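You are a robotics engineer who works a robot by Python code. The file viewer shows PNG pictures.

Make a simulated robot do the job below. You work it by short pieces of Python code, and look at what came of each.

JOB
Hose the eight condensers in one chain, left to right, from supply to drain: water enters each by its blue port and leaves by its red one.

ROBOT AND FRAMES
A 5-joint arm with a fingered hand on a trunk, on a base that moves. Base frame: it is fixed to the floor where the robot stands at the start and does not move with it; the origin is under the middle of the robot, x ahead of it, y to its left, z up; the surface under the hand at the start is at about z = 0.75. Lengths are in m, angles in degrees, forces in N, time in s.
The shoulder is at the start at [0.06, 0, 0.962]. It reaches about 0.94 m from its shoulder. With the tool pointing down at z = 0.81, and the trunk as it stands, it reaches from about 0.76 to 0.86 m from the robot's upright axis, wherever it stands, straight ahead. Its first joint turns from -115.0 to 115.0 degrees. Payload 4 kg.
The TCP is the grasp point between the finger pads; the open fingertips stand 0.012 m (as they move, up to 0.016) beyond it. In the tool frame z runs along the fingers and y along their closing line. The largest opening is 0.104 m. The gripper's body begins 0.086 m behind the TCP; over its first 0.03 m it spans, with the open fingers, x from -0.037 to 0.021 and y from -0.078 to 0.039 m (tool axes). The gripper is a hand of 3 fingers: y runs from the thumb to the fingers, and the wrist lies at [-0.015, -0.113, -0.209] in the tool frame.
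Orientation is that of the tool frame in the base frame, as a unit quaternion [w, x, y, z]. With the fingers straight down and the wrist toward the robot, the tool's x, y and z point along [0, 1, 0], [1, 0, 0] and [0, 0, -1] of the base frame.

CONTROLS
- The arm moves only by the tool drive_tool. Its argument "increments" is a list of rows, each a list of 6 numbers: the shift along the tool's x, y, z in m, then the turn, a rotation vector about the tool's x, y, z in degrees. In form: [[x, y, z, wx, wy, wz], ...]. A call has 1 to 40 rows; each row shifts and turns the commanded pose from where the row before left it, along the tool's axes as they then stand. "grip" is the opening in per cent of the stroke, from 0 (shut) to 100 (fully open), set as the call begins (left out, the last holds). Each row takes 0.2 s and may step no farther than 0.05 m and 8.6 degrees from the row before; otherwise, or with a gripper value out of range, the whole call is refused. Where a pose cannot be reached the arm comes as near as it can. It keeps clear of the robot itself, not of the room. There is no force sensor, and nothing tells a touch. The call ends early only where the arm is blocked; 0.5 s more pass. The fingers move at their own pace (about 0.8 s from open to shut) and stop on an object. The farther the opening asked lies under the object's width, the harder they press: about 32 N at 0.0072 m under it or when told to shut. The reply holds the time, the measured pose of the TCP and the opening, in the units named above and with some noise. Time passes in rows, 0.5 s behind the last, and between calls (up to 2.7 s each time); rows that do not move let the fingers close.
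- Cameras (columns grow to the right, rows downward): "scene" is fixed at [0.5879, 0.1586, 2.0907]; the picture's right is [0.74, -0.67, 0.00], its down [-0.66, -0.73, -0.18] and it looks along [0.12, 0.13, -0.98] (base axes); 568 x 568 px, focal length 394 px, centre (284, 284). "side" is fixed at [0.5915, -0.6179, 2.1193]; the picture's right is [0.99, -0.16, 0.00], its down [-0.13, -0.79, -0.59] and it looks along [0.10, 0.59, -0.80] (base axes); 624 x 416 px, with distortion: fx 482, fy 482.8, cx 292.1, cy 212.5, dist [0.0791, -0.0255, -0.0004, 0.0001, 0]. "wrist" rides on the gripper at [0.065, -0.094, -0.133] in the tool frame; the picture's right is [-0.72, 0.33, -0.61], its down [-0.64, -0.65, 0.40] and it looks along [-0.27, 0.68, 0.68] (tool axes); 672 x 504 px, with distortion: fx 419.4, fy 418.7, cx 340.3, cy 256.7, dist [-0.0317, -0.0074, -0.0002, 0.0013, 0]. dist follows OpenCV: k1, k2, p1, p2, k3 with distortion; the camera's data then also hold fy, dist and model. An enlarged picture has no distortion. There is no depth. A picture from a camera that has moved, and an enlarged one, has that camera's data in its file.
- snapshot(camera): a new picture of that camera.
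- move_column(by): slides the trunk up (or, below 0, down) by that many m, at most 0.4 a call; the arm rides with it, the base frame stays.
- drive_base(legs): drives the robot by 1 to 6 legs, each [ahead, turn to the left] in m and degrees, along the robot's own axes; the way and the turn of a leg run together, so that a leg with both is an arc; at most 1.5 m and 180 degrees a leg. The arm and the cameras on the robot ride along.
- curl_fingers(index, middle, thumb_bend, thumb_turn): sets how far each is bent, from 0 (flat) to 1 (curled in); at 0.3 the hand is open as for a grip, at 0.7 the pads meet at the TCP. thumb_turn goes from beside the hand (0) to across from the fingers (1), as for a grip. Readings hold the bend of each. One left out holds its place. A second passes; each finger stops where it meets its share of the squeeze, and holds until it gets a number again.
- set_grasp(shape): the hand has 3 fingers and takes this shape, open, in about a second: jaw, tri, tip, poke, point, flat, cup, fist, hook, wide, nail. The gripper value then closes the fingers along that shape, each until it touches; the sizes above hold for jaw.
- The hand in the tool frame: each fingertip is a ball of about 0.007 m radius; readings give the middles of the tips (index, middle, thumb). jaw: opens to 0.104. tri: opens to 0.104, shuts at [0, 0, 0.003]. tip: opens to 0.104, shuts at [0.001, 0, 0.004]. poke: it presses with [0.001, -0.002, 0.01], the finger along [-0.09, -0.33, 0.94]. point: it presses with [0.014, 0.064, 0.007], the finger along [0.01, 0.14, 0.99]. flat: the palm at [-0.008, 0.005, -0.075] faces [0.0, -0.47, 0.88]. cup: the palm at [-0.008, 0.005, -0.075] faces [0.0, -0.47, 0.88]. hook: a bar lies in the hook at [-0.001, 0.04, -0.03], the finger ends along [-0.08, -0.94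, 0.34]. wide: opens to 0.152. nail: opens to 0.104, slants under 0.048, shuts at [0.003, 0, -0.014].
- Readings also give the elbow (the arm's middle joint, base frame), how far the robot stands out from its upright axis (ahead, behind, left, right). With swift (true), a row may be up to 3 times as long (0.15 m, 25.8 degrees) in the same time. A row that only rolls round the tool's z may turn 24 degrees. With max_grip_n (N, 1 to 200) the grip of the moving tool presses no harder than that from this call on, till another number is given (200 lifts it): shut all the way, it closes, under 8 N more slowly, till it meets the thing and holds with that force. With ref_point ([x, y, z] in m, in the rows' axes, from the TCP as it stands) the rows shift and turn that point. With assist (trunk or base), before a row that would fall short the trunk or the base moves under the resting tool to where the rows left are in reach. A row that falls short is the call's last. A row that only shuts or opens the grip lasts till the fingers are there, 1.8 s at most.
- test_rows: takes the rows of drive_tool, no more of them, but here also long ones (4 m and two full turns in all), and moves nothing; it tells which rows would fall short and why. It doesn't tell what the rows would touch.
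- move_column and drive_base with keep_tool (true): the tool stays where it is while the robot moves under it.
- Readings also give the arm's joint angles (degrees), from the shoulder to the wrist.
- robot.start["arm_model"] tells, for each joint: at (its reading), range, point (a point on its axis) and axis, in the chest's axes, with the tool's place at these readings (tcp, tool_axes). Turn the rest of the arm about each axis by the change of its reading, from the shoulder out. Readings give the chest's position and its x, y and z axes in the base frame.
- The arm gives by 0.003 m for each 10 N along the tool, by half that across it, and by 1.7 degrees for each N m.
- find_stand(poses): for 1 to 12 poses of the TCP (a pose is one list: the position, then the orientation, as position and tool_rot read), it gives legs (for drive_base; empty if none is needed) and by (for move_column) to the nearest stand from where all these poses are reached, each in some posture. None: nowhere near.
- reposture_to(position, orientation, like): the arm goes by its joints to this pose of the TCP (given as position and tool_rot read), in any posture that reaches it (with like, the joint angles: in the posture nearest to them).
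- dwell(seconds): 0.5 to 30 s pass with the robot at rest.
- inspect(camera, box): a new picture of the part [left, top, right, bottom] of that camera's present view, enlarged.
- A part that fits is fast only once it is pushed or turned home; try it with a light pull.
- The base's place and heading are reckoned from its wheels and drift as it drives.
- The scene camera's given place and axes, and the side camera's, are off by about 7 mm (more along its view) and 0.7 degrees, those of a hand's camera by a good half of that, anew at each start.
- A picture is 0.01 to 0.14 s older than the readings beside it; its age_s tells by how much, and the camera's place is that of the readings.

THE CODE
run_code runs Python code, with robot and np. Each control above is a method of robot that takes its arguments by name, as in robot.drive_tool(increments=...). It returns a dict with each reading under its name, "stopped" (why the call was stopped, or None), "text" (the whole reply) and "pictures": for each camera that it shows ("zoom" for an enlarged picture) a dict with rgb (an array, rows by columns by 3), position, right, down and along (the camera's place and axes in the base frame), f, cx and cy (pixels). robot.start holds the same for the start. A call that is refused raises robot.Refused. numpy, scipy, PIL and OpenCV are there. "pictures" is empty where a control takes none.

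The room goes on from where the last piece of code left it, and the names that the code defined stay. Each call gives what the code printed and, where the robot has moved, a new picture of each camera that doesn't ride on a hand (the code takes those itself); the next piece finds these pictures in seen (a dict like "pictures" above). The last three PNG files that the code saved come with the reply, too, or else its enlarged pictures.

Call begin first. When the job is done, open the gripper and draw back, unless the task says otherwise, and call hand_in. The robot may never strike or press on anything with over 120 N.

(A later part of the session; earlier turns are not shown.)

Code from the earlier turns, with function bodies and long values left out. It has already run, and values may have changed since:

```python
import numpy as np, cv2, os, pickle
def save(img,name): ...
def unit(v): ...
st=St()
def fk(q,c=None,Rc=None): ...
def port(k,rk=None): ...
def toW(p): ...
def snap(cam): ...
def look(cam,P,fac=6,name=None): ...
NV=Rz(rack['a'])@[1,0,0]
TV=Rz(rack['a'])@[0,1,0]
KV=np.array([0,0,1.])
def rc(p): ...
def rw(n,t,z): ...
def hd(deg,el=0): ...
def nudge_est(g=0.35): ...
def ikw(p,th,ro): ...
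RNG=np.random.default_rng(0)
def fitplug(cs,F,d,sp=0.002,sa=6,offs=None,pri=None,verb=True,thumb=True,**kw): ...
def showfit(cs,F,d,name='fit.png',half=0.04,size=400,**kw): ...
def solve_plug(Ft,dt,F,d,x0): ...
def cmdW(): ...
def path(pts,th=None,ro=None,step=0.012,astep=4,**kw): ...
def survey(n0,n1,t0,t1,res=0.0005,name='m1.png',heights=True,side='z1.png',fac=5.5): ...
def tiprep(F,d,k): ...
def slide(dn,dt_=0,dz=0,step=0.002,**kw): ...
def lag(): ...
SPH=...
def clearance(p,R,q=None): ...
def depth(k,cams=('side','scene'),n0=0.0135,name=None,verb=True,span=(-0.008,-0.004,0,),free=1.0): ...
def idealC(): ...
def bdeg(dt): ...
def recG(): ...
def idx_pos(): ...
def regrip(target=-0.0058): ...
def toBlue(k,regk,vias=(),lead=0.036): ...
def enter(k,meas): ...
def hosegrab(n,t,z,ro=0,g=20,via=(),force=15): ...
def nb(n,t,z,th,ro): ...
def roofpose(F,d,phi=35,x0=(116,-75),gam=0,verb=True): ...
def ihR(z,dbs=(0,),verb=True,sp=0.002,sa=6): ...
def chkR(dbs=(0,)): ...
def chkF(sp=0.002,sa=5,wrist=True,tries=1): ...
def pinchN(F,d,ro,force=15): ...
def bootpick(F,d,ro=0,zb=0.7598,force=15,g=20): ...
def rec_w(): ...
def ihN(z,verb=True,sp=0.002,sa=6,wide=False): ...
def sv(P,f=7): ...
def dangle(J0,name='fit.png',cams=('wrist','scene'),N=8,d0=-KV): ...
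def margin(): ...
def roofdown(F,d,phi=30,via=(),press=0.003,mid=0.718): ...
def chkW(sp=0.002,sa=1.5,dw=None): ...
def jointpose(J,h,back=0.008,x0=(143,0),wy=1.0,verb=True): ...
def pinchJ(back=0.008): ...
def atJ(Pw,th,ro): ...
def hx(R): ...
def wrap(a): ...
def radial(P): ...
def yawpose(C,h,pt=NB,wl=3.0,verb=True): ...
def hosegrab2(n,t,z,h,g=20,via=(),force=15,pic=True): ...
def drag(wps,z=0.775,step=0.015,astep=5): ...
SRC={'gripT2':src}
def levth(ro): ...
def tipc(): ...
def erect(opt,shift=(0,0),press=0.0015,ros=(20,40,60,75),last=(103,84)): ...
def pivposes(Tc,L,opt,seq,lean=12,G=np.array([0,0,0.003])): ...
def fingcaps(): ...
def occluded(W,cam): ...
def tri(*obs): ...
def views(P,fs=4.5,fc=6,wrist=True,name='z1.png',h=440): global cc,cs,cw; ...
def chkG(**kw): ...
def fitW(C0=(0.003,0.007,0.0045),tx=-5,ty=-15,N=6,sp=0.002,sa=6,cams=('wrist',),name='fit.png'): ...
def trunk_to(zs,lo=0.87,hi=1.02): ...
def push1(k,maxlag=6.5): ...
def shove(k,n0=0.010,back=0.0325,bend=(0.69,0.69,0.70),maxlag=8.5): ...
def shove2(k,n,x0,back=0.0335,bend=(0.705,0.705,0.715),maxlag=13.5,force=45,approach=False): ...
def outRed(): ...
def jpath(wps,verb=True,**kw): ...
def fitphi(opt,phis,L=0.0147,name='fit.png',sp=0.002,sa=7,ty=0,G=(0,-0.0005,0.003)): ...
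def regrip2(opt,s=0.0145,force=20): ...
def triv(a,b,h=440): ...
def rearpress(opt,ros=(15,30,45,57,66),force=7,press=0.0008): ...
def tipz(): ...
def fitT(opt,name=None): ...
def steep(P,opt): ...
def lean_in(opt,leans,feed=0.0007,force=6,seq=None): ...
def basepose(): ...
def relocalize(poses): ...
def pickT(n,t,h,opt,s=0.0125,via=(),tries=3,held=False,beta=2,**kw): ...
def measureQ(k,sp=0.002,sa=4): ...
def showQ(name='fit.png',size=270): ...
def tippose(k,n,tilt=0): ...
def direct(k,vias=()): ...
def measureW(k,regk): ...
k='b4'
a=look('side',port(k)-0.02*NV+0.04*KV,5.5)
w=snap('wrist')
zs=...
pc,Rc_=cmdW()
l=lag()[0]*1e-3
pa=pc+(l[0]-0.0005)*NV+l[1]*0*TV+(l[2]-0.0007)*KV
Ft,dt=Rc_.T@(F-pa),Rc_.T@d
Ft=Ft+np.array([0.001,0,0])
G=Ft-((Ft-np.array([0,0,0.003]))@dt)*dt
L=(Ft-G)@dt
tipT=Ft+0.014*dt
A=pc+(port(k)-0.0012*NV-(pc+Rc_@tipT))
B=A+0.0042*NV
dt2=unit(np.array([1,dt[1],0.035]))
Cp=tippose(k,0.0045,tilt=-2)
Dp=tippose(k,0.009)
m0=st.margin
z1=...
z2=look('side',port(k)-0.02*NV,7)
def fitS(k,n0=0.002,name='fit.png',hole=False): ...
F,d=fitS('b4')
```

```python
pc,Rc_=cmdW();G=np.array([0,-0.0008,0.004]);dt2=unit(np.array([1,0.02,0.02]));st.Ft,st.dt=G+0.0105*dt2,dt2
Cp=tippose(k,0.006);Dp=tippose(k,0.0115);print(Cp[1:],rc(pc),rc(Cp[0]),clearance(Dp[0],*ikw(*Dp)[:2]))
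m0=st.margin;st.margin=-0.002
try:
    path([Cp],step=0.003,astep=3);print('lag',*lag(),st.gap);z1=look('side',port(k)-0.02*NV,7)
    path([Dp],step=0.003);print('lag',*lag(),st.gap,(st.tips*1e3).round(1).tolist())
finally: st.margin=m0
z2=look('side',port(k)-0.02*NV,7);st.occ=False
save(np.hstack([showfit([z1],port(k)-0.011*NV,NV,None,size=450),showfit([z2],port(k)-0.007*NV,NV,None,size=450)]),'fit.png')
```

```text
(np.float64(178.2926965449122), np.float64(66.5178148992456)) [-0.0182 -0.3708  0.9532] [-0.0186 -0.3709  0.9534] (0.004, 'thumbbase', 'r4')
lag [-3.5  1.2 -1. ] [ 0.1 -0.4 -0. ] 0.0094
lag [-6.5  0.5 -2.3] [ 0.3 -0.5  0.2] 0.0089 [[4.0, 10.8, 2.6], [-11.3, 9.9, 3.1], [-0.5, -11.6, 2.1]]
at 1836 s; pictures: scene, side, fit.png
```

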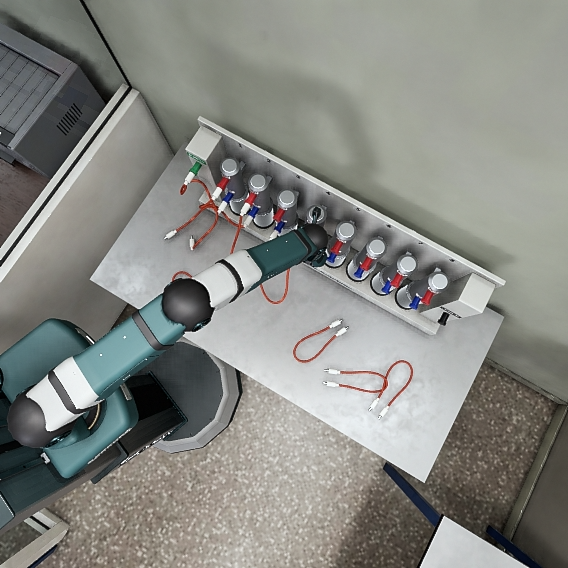

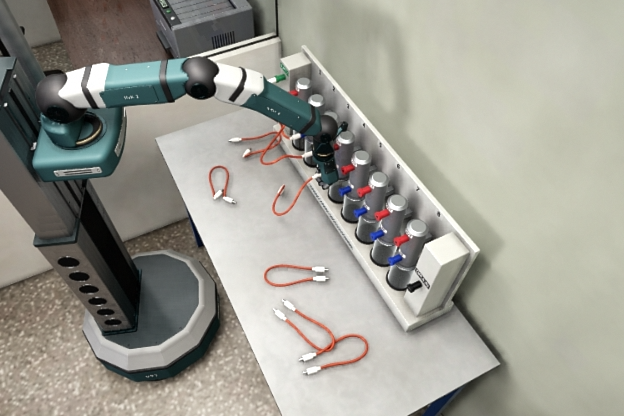

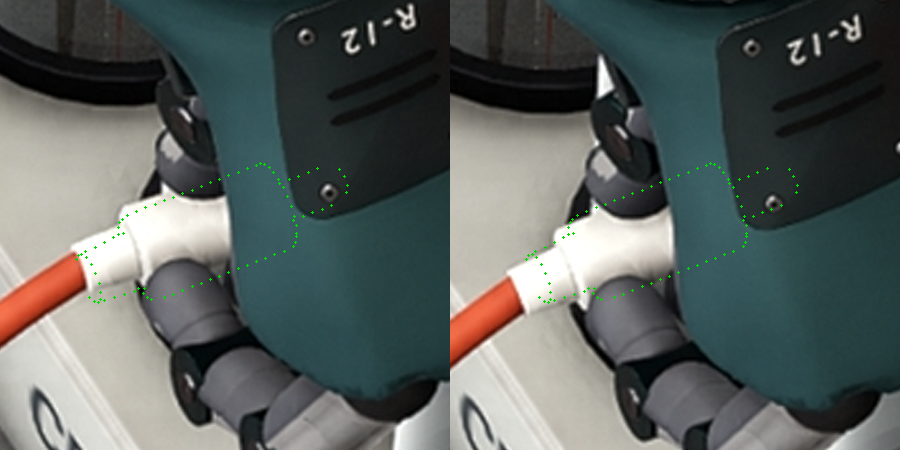

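```python
G=np.array([0,-0.0008,0.003]);b_=np.radians(10);dt2=unit(np.array([np.cos(b_),0.07,np.sin(b_)]));st.Ft,st.dt=G+0.0105*dt2,dt2
Cp=tippose(k,0.011);Dp=tippose(k,0.016);print(Cp[1:],rc(toW(st.cp)),rc(Cp[0]),clearance(Dp[0],*ikw(*Dp)[:2]))
m0=st.margin;st.margin=-0.002
try:
    path([Cp],step=0.003,astep=2.5);print('lag',*lag(),st.gap);z1=look('side',port(k)-0.02*NV,7)
    if lag()[0][0]>-6 and st.gap>0.004: path([Dp],step=0.003);print('lag',*lag(),st.gap,(st.tips*1e3).round(1).tolist())
finally: st.margin=m0
z2=look('side',port(k)-0.02*NV,7);st.occ=False
save(np.hstack([showfit([z1],port(k)-0.007*NV,NV,None,size=450),showfit([z2],port(k)-0.005*NV,NV,None,size=450)]),'fit.png')
```

```text
(np.float64(168.7983925412368), np.float64(69.54833314037583)) [-0.0131 -0.3709  0.9534] [-0.014  -0.3702  0.9527] (0.0089, 'thumbbase', 'r4')
lag [-1.5 -4.5  4.8] [-0.   0.1 -0. ] 0.0059
lag [-1.7 -0.4 -0.6] [ 0.  -0.4 -0. ] 0.0 [[5.0, 2.8, 4.4], [-11.3, 4.2, 3.5], [-0.9, -6.0, 2.9]]
at 1838 s; pictures: scene, side, fit.png
```

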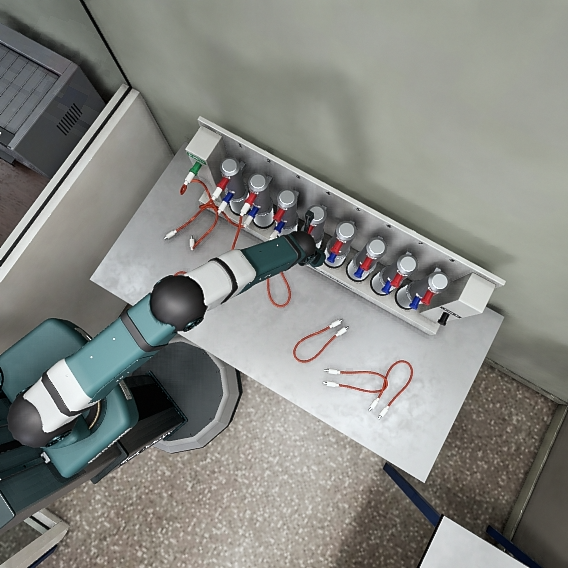

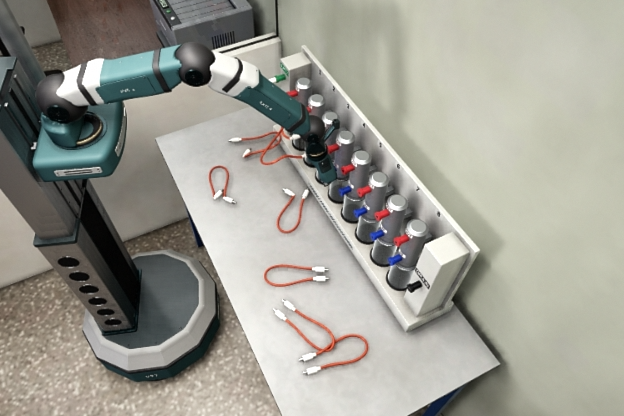

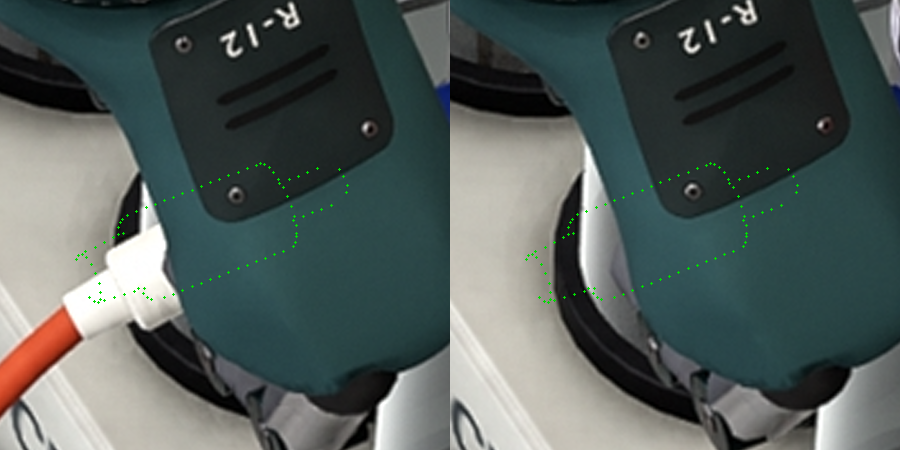

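```python
m0=st.margin;st.margin=-0.01
try: slide(-0.05,step=0.01,grip=30)
finally: st.margin=m0
st.occ=False
path([(rw(-0.14,-0.42,0.96),160,35),(rw(-0.22,-0.62,0.95),143,0)],step=0.03,astep=7);nudge_est(0.5)
depth('b3',span=(0,));depth('r2',span=(0,))
survey(-0.36,0.02,-0.62,-0.22,res=0.0005,name='m1.png',side=None)
```

```text
depth b3 score 121 tip (n,t,z) [13.6 -0.  -0.1] rear (t,z) [0.3 2.2] dir [-0.3 -2.6] lag [ 0.7 -0.4  0.6] [ 0.1 -0.1 -0.1]
  depth r2 score 160 tip (n,t,z) [13.9 -0.1  0.3] rear (t,z) [-1.8 -0.1] dir [1.9 0.5] lag [ 0.7 -0.4  0.6] [ 0.1 -0.1 -0.1]
at 1843 s; pictures: scene, side, m1.png
```

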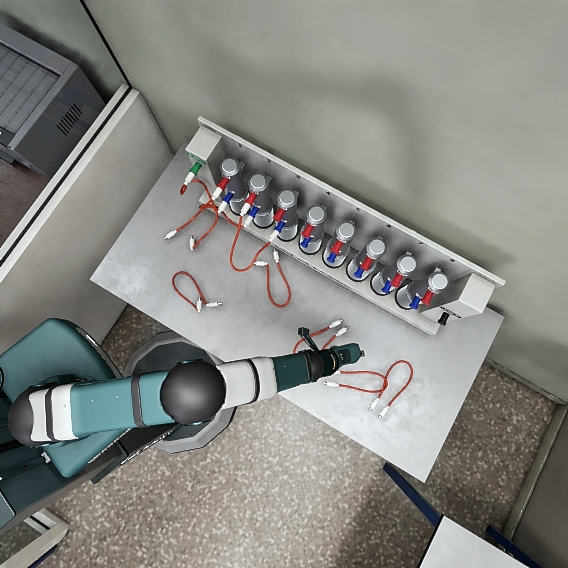

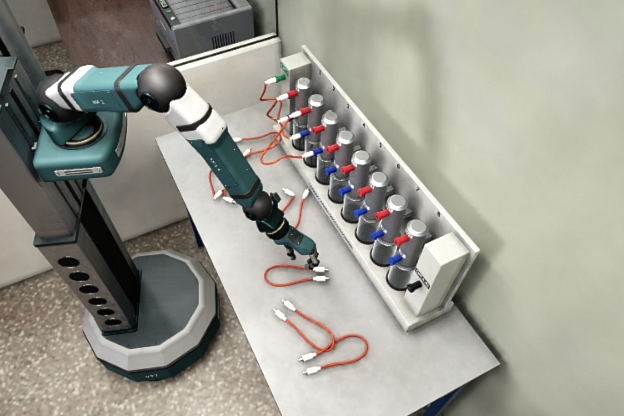

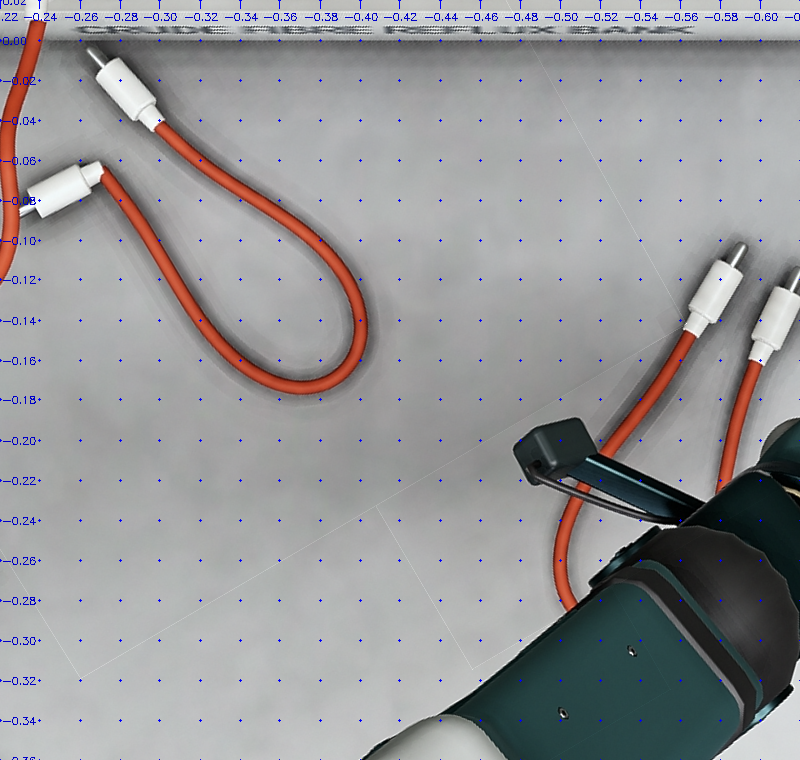

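```python
import inspect as _ins
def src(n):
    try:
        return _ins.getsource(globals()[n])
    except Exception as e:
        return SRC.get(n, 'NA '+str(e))
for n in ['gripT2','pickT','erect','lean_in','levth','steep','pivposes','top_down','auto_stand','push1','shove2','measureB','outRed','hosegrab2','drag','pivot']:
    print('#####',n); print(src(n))
```

```text
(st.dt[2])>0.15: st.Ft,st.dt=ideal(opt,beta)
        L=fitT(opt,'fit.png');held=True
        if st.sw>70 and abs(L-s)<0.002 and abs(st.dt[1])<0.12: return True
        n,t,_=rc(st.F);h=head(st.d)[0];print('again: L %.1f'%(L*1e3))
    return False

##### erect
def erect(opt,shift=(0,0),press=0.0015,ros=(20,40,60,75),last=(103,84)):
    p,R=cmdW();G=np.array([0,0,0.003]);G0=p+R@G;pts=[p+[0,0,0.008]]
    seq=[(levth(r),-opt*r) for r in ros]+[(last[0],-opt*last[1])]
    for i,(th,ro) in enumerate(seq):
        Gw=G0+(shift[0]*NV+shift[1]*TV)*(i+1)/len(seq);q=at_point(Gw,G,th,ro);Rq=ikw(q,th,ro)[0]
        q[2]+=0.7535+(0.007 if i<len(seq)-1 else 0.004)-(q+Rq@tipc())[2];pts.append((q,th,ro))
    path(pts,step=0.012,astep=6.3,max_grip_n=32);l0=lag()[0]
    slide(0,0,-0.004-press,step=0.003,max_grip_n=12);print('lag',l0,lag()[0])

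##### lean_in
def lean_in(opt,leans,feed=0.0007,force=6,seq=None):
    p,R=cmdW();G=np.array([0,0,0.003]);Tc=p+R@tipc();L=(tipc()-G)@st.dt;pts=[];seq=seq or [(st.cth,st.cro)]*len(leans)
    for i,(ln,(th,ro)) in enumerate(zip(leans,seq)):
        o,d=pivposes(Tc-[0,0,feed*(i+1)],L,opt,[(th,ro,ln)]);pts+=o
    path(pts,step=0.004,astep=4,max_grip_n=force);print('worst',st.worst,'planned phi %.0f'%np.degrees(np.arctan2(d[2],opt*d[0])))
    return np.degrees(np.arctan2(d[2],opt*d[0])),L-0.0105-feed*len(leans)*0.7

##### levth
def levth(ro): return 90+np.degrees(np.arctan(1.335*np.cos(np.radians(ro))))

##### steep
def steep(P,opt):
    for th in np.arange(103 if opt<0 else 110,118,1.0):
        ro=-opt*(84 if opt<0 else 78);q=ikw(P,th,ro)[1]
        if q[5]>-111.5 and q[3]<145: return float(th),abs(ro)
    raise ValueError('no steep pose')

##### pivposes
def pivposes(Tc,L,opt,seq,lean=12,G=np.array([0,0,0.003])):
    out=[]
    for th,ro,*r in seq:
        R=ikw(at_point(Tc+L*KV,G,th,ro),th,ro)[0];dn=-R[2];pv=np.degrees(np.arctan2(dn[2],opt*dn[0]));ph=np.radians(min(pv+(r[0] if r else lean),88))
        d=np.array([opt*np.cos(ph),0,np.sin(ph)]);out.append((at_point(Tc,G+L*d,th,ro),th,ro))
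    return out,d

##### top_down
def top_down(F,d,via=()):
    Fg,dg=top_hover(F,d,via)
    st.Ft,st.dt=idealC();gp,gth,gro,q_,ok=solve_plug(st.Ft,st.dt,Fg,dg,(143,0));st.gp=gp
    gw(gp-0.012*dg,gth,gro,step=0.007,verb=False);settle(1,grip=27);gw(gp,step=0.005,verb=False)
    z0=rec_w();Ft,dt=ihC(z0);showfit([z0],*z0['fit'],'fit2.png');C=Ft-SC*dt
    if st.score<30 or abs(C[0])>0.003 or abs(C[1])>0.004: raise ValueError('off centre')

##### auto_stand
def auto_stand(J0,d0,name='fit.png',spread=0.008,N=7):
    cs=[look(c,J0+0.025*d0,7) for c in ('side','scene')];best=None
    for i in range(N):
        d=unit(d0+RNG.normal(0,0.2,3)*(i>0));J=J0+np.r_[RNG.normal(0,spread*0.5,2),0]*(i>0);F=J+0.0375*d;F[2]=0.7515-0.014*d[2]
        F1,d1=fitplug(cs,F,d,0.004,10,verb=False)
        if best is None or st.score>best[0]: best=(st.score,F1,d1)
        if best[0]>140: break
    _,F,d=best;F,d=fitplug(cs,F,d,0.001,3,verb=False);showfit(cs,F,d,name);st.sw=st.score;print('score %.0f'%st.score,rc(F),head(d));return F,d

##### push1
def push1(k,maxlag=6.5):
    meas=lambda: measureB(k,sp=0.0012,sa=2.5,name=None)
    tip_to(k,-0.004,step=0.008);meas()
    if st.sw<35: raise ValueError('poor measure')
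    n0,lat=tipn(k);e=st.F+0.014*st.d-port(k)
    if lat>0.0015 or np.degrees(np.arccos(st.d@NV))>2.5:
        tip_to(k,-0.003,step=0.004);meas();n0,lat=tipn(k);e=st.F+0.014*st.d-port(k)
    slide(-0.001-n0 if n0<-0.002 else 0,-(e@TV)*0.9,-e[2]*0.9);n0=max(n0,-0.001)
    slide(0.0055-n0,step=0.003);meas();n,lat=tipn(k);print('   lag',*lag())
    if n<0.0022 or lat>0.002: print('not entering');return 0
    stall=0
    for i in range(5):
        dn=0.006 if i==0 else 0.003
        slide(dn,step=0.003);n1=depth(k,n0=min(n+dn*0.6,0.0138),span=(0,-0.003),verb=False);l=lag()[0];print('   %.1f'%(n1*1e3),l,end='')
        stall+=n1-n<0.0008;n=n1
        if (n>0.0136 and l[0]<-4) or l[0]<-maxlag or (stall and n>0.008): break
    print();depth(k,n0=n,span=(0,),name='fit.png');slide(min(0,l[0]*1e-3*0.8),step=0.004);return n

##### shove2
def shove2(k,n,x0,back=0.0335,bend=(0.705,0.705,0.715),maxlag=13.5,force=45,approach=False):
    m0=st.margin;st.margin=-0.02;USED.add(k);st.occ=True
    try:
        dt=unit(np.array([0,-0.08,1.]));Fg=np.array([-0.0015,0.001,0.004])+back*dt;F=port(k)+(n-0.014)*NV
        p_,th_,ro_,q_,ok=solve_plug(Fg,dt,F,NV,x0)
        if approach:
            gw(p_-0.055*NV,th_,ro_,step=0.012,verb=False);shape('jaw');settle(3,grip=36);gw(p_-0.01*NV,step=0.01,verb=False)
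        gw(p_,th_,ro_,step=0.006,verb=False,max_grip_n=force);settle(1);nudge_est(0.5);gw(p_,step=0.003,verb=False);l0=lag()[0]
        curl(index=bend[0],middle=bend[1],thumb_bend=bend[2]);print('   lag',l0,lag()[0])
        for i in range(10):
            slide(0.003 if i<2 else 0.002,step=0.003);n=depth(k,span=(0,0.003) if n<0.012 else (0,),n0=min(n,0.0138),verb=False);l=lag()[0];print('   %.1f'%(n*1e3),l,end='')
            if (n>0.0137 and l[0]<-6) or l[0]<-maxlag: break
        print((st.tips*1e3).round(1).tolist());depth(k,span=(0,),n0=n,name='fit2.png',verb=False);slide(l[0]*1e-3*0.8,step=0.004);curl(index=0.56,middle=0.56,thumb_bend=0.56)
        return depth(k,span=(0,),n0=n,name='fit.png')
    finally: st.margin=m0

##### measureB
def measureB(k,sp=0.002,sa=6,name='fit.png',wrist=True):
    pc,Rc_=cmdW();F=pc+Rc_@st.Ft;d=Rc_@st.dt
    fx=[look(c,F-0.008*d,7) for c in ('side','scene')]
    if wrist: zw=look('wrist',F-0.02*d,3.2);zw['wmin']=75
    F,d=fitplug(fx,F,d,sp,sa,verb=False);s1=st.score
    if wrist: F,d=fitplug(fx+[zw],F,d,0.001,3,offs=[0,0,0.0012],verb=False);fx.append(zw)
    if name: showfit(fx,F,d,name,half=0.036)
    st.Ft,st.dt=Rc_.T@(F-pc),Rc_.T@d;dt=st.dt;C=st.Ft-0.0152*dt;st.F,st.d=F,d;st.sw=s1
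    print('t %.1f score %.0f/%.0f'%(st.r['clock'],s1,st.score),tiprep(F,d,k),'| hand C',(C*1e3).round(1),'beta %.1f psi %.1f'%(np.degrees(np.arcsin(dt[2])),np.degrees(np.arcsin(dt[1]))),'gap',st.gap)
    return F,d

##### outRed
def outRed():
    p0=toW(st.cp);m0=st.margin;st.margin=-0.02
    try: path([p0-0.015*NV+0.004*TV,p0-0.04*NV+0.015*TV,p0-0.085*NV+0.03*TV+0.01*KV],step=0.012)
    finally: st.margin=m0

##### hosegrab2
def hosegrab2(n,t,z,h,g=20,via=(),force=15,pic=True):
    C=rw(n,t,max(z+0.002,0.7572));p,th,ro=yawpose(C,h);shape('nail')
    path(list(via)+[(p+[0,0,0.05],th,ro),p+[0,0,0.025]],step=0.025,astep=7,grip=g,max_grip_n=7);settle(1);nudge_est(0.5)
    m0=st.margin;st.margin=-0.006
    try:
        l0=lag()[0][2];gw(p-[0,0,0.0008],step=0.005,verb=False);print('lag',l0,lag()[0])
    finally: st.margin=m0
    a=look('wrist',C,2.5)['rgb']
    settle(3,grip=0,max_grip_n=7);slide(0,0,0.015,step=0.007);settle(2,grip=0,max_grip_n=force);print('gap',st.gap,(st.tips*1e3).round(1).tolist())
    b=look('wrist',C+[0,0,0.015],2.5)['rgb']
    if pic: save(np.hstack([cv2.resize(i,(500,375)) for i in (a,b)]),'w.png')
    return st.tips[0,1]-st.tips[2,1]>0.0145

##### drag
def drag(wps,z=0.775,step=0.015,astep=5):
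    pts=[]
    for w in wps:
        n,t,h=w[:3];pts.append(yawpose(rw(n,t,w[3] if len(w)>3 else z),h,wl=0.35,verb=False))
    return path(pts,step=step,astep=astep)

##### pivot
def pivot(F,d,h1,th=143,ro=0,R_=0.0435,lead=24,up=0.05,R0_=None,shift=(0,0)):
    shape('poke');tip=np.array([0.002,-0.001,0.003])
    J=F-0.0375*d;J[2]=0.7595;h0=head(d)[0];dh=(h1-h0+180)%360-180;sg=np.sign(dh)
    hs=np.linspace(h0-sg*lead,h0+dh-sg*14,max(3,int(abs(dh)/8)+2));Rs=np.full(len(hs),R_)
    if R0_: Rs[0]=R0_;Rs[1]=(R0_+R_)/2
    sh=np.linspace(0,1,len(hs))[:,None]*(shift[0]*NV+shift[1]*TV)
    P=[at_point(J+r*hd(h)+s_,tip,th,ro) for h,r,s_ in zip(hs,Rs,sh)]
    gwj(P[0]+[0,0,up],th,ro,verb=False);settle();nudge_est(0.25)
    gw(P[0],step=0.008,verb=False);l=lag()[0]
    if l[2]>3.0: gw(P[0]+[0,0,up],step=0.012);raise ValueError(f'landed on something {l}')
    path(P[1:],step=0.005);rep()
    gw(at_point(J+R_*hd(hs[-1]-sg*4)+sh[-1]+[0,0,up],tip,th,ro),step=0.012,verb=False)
at 1843 s; pictures: none, as the robot has not moved
```

```python
a=robot.snapshot(camera='scene')['pictures']['scene']['rgb'];b=robot.snapshot(camera='side')['pictures']['side']['rgb']
z=look('scene',rw(-0.15,-0.4,0.8),2.0)
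save(z['rgb'],'a.png')
z2=look('side',rw(-0.1,-0.35,0.85),1.8)
save(z2['rgb'],'b.png')
```

```text
at 1843 s; pictures: a.png, b.png
```

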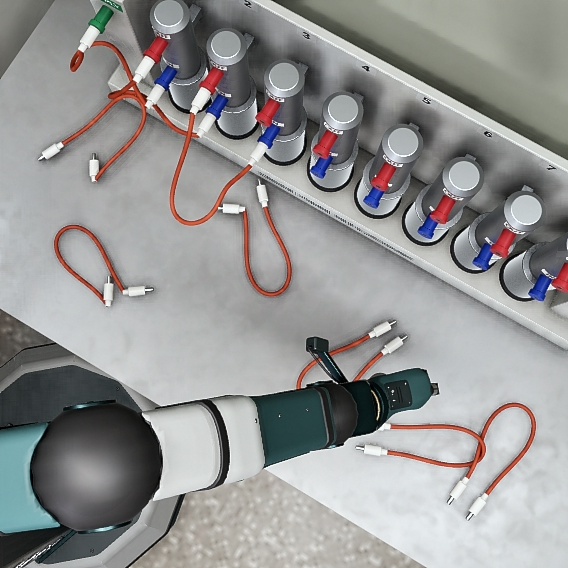

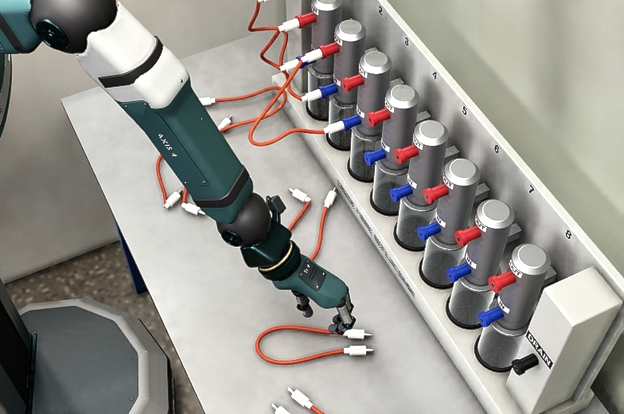

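```python
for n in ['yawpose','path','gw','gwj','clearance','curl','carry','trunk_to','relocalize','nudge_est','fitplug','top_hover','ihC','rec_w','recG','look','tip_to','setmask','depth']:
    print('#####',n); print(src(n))
survey(-0.44,-0.14,-0.30,0.05,side=None)
```

```text
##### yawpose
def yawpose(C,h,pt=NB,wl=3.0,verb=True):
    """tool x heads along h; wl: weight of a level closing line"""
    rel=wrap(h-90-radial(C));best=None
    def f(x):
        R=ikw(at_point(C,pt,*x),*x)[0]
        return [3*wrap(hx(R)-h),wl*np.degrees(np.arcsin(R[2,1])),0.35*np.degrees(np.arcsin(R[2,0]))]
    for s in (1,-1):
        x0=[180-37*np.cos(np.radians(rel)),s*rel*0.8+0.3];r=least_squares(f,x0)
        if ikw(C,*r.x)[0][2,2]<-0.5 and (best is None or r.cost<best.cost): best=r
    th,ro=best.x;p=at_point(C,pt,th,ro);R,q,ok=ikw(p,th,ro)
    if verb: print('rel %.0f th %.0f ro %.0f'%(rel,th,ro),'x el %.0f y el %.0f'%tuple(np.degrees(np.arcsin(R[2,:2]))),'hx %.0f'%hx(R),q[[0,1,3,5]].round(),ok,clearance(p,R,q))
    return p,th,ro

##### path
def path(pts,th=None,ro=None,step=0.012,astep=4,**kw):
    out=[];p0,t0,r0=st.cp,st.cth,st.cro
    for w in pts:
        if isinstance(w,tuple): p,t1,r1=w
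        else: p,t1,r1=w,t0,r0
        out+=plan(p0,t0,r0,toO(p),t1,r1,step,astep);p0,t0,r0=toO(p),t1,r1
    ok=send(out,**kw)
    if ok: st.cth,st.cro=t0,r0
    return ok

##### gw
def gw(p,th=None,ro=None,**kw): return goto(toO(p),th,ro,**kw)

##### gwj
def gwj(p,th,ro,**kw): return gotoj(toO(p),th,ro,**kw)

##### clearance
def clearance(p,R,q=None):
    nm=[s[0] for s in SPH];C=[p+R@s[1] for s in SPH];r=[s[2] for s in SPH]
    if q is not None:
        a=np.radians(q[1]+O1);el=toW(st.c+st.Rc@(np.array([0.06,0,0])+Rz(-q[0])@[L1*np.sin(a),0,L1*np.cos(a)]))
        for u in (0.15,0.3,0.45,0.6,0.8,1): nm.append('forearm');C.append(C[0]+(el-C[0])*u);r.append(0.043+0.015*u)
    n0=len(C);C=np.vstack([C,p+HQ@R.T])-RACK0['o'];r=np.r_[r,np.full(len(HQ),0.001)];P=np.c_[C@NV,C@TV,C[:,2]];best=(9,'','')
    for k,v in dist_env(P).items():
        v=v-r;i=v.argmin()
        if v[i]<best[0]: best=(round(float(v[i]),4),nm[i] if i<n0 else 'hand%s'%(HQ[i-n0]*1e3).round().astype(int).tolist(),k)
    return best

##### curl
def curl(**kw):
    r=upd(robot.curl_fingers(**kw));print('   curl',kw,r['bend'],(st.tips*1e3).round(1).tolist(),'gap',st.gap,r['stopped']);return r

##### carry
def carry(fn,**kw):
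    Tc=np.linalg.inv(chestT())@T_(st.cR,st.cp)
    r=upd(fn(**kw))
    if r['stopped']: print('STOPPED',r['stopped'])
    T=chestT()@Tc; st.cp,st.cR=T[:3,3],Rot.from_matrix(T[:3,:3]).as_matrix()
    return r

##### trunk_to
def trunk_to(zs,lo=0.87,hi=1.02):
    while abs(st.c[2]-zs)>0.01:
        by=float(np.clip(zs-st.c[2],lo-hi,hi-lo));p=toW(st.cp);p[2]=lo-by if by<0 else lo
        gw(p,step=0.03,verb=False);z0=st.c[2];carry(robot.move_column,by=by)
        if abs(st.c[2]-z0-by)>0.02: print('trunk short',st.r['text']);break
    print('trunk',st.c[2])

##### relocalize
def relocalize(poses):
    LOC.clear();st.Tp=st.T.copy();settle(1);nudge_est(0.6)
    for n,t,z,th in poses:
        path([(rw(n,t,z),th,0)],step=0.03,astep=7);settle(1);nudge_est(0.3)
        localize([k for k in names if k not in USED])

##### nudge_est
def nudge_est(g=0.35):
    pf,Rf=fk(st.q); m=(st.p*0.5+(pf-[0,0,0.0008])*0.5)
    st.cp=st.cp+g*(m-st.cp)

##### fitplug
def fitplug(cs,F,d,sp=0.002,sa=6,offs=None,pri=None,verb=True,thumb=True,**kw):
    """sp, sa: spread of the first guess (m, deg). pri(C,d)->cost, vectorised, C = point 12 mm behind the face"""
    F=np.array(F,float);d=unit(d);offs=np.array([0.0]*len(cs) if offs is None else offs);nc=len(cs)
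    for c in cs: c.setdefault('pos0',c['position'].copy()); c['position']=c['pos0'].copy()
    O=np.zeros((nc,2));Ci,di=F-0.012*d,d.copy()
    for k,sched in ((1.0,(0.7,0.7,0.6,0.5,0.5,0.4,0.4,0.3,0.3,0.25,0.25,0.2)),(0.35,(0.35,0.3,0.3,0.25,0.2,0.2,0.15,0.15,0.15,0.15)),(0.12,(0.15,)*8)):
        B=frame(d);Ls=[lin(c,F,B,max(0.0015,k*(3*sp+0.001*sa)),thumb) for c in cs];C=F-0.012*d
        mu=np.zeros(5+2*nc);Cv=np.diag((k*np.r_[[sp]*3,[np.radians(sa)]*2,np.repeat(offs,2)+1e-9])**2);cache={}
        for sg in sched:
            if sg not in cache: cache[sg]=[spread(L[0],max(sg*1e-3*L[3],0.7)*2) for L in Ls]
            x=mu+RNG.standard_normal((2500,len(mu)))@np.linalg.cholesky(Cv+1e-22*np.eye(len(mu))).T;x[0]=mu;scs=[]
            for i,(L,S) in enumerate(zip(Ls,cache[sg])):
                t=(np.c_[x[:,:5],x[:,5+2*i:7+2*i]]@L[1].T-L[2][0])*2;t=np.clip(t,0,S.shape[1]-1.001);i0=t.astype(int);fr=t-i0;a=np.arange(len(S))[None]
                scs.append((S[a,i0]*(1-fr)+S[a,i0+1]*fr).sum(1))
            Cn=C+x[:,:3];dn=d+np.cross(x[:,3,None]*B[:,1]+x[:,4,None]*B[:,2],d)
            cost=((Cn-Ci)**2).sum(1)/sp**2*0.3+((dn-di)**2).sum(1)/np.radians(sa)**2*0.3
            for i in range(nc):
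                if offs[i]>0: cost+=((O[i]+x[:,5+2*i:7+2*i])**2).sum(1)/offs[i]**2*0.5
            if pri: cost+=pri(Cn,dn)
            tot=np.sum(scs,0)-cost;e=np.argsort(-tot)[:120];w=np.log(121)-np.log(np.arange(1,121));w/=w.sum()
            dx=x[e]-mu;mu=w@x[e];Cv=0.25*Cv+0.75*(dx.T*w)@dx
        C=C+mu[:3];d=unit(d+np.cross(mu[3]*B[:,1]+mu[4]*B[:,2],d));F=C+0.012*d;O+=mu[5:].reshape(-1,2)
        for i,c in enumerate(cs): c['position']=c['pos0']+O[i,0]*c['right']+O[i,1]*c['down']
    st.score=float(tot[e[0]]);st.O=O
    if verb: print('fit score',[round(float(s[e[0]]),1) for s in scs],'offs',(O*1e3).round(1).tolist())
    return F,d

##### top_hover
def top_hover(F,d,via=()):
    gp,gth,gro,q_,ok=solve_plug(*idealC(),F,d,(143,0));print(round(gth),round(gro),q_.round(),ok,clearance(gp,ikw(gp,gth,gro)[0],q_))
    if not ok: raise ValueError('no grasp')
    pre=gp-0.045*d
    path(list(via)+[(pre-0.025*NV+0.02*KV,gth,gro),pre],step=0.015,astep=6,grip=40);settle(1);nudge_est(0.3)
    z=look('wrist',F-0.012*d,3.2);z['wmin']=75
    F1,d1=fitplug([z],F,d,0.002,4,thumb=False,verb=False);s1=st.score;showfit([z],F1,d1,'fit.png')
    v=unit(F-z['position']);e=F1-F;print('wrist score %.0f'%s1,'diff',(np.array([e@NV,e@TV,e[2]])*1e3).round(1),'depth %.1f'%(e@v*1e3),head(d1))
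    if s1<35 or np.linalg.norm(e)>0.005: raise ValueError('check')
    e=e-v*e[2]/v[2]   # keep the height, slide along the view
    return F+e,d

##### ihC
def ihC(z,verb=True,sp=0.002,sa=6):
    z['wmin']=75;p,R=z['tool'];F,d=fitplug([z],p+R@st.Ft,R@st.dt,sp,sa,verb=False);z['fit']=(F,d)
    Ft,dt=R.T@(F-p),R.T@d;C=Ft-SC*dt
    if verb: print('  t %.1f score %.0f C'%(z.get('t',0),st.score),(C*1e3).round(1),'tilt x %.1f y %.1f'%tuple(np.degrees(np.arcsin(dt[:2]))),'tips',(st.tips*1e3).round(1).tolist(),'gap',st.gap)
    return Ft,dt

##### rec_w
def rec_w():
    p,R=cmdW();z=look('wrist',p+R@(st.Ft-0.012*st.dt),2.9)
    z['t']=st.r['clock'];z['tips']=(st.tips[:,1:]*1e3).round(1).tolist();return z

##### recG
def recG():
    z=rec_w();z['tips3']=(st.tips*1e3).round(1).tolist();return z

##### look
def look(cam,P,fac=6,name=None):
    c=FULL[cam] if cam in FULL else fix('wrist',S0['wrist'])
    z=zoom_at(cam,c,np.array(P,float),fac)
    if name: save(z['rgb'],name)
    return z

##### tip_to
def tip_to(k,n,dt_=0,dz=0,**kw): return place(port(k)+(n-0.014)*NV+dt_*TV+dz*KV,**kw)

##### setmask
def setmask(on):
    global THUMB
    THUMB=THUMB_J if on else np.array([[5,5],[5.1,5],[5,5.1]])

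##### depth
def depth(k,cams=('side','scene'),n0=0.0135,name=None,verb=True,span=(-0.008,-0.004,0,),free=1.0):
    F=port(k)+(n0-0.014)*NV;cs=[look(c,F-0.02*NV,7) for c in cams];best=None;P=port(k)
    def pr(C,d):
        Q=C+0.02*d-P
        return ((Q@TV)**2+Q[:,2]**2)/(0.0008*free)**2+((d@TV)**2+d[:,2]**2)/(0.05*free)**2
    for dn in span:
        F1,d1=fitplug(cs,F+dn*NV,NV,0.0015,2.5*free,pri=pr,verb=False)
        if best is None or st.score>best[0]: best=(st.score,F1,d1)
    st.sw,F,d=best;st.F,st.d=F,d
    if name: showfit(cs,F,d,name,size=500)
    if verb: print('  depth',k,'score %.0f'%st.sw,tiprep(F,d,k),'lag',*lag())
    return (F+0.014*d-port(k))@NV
at 1843 s; pictures: m1.png
```

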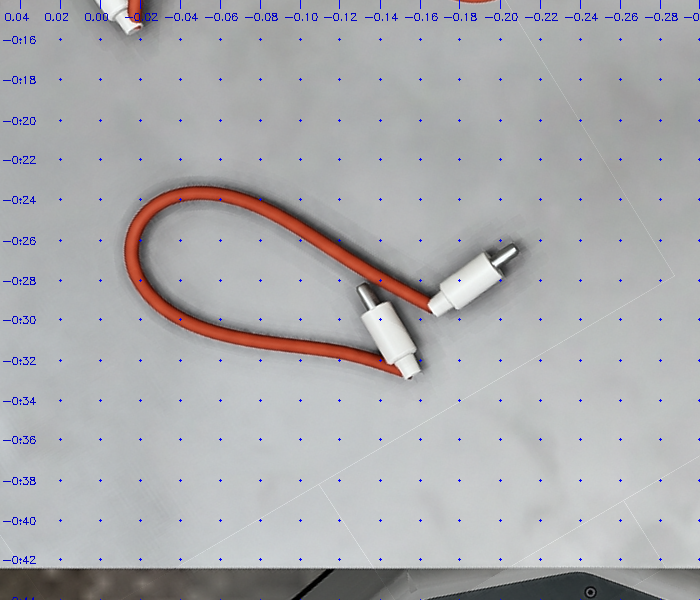

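```python
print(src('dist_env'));print(SPH);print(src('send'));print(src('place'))
for C,h in ((rw(-0.313,-0.10,0.757),75),(rw(-0.36,-0.3,0.76),55),(rw(-0.424,-0.50,0.757),40),(rw(-0.424,-0.55,0.757),35)):
    yawpose(C,h)
for hh,el in ((-70,-20),(-70,0),(-70,-35),(-90,-20),(-50,-20),(-100,-20)):
    d=hd(hh)*np.cos(np.radians(el))+KV*np.sin(np.radians(el));F=rw(-0.46,-0.55,0.74)+0.0375*d
    for x0 in ((140,165),(140,-165)):
        p,th,ro,q,ok=solve_plug(*idealC(),F,d,x0);print(hh,el,round(th),round(ro),q.round(),ok,clearance(p,ikw(p,th,ro)[0],q))
print(robot.start['arm_model'])
```

```text
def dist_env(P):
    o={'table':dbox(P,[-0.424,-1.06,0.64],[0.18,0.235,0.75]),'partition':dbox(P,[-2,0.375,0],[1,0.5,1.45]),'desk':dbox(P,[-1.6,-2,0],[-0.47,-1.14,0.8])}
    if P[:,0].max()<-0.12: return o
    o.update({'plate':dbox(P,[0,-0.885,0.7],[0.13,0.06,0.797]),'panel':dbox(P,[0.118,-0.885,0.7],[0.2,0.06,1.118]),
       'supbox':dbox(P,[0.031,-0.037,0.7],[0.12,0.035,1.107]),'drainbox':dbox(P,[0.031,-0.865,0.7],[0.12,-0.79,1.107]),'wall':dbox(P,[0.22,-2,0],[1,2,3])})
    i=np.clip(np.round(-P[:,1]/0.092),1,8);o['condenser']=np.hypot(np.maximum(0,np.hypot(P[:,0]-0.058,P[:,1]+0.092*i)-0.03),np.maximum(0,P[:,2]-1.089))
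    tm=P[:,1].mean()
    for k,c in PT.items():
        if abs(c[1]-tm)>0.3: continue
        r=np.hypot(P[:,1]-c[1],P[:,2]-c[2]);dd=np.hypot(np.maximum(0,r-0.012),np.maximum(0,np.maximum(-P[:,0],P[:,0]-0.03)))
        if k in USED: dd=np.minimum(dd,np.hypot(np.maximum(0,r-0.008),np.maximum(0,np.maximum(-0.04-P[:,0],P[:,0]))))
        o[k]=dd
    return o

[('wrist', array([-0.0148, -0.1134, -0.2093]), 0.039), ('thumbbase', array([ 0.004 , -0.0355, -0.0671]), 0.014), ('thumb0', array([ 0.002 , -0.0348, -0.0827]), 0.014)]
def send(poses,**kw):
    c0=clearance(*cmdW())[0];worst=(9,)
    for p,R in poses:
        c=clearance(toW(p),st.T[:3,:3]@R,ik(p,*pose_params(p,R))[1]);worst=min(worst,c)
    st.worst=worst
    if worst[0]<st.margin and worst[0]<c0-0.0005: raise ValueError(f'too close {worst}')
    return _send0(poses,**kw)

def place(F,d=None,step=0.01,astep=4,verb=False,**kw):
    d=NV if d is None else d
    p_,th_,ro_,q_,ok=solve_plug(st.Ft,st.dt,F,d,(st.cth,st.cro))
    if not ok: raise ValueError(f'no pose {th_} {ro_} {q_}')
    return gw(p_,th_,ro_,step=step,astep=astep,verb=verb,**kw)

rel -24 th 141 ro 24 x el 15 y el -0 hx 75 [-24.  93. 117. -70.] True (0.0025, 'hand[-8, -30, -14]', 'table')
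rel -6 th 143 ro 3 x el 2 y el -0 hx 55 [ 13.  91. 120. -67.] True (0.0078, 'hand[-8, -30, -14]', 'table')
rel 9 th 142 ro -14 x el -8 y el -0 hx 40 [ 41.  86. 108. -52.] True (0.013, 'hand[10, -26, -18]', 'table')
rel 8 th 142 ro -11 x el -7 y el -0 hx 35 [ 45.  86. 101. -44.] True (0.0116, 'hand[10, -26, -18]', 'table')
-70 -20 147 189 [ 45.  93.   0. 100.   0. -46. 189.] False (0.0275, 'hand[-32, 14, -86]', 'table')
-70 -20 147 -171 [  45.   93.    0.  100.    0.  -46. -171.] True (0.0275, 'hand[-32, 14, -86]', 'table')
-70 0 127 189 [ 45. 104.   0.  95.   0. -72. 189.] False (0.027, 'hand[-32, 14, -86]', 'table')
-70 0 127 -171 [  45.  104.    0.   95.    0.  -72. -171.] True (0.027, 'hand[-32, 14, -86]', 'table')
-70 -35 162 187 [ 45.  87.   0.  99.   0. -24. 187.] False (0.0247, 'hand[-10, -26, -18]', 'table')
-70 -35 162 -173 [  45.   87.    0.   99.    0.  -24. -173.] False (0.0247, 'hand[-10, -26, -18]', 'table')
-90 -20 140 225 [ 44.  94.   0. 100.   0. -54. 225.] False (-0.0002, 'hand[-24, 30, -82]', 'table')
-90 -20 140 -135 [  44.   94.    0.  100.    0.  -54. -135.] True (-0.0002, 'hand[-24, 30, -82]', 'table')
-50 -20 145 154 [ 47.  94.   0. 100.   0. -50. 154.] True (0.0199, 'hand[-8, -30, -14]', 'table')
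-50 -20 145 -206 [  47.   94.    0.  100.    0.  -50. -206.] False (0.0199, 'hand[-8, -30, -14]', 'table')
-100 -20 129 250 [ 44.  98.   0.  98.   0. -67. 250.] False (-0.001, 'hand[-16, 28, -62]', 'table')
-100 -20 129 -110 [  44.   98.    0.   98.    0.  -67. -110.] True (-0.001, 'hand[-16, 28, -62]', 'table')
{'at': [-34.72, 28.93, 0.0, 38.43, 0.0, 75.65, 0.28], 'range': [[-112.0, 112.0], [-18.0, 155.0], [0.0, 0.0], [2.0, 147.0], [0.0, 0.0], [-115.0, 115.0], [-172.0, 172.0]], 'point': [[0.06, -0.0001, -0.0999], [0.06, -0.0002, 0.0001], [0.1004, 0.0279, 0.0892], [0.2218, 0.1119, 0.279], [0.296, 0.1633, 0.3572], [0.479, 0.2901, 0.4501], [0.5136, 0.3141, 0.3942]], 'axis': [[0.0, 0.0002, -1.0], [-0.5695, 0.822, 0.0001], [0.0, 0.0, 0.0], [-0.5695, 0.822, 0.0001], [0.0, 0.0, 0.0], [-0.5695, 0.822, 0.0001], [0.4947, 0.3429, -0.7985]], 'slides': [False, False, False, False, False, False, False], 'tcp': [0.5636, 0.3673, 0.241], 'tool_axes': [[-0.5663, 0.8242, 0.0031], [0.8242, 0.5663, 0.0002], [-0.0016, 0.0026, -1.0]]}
at 1843 s; pictures: none, as the robot has not moved
```

```python
st.occ=False
ok=hosegrab2(-0.3148,-0.104,0.7535,82,via=[(rw(-0.32,-0.45,0.9),143,0),(rw(-0.32,-0.2,0.87),143,0)])
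print(ok)
```

```text
rel -17 th 142 ro 15 x el 9 y el -0 hx 82 [-24.  92. 118. -67.] True (0.0037, 'hand[-8, -30, -14]', 'table')
lag 0.1 [-0.9 -1.3  1.7]
gap 0.0002 [[4.1, 6.2, -12.7], [-8.5, -1.0, -57.5], [1.5, -10.7, -14.9]]
True
at 1855 s; pictures: scene, side, w.png
```

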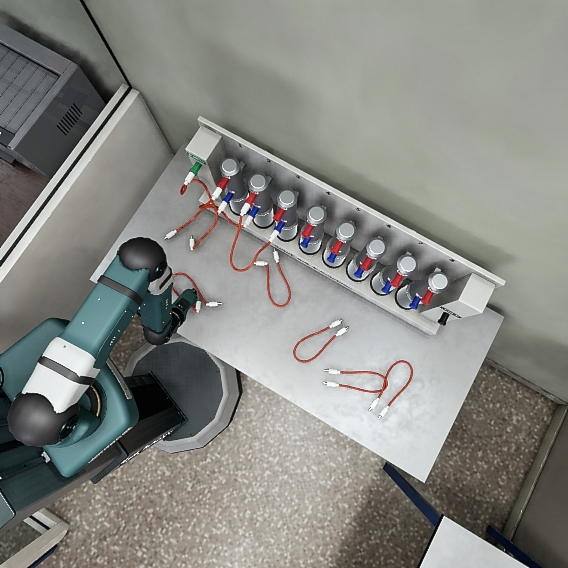

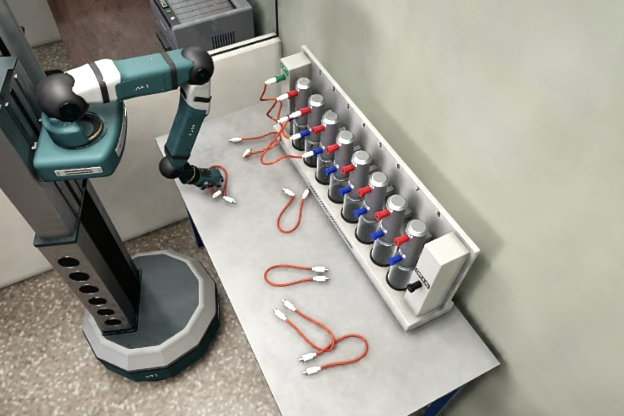

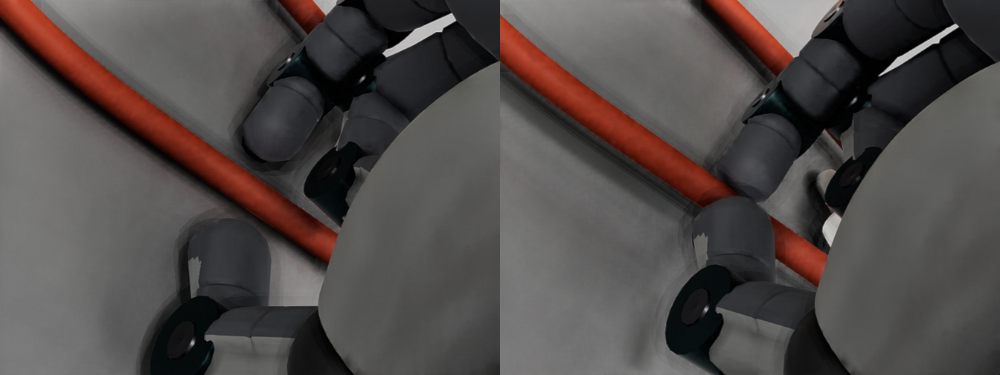

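```python
drag([(-0.325,-0.2,75),(-0.335,-0.32,60),(-0.35,-0.42,50),(-0.375,-0.47,42)],z=0.767,step=0.018)
print(st.tips*1e3)
C=rw(-0.36,-0.44,0.76)
save(np.hstack([cv2.resize(look('scene',C,4)['rgb'],(500,500)),cv2.resize(look('side',C,4)['rgb'],(750,500))]),'a.png')
```

```text
[[  4.1   5.4 -13.6]
 [ -9.1  -1.4 -59.5]
 [  1.8 -12.3 -14.9]]
at 1860 s; pictures: scene, side, a.png
```

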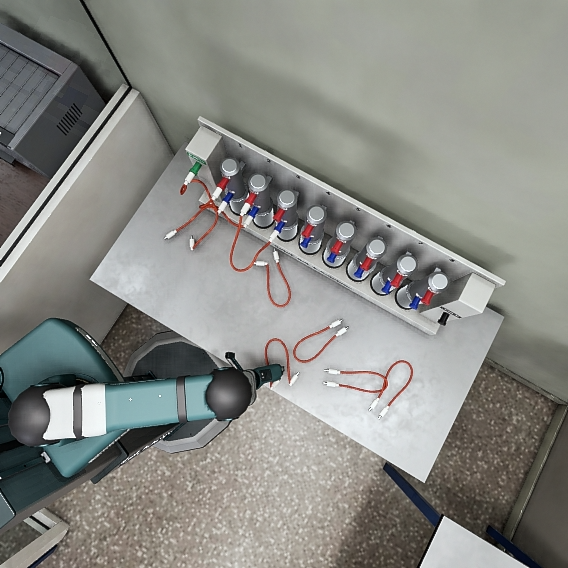

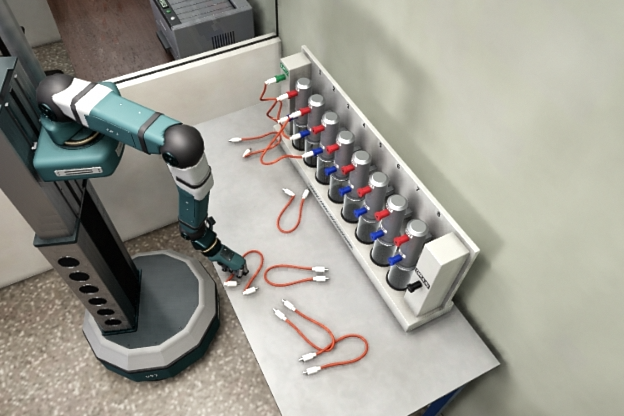

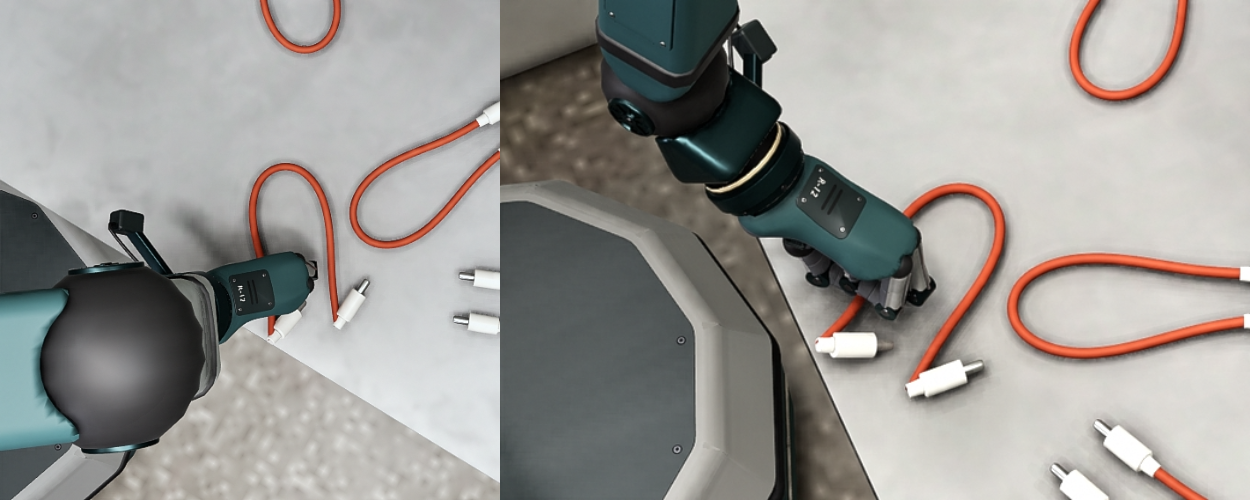

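```python
def two(C,fac=5,name='a.png',w=False):
    ims=[cv2.resize(look('scene',C,fac)['rgb'],(500,500)),cv2.resize(look('side',C,fac)['rgb'],(750,500))]
    save(np.hstack(ims),name)
yawpose(rw(-0.434,-0.455,0.76),60,wl=0.35)
drag([(-0.385,-0.50,52),(-0.40,-0.51,58),(-0.418,-0.48,60),(-0.428,-0.455,60)],z=0.763,step=0.01)
print(st.tips*1e3)
two(rw(-0.42,-0.47,0.76))
```

```text
rel 27 th 150 ro -31 x el -15 y el -10 hx 60 [ 38.  84. 113. -47.] True (0.0253, 'hand[10, -18, -22]', 'table')
[[  4.1   5.4 -13.6]
 [ -9.1  -1.4 -59.5]
 [  1.3 -10.7 -14.6]]
at 1864 s; pictures: scene, side, a.png
```

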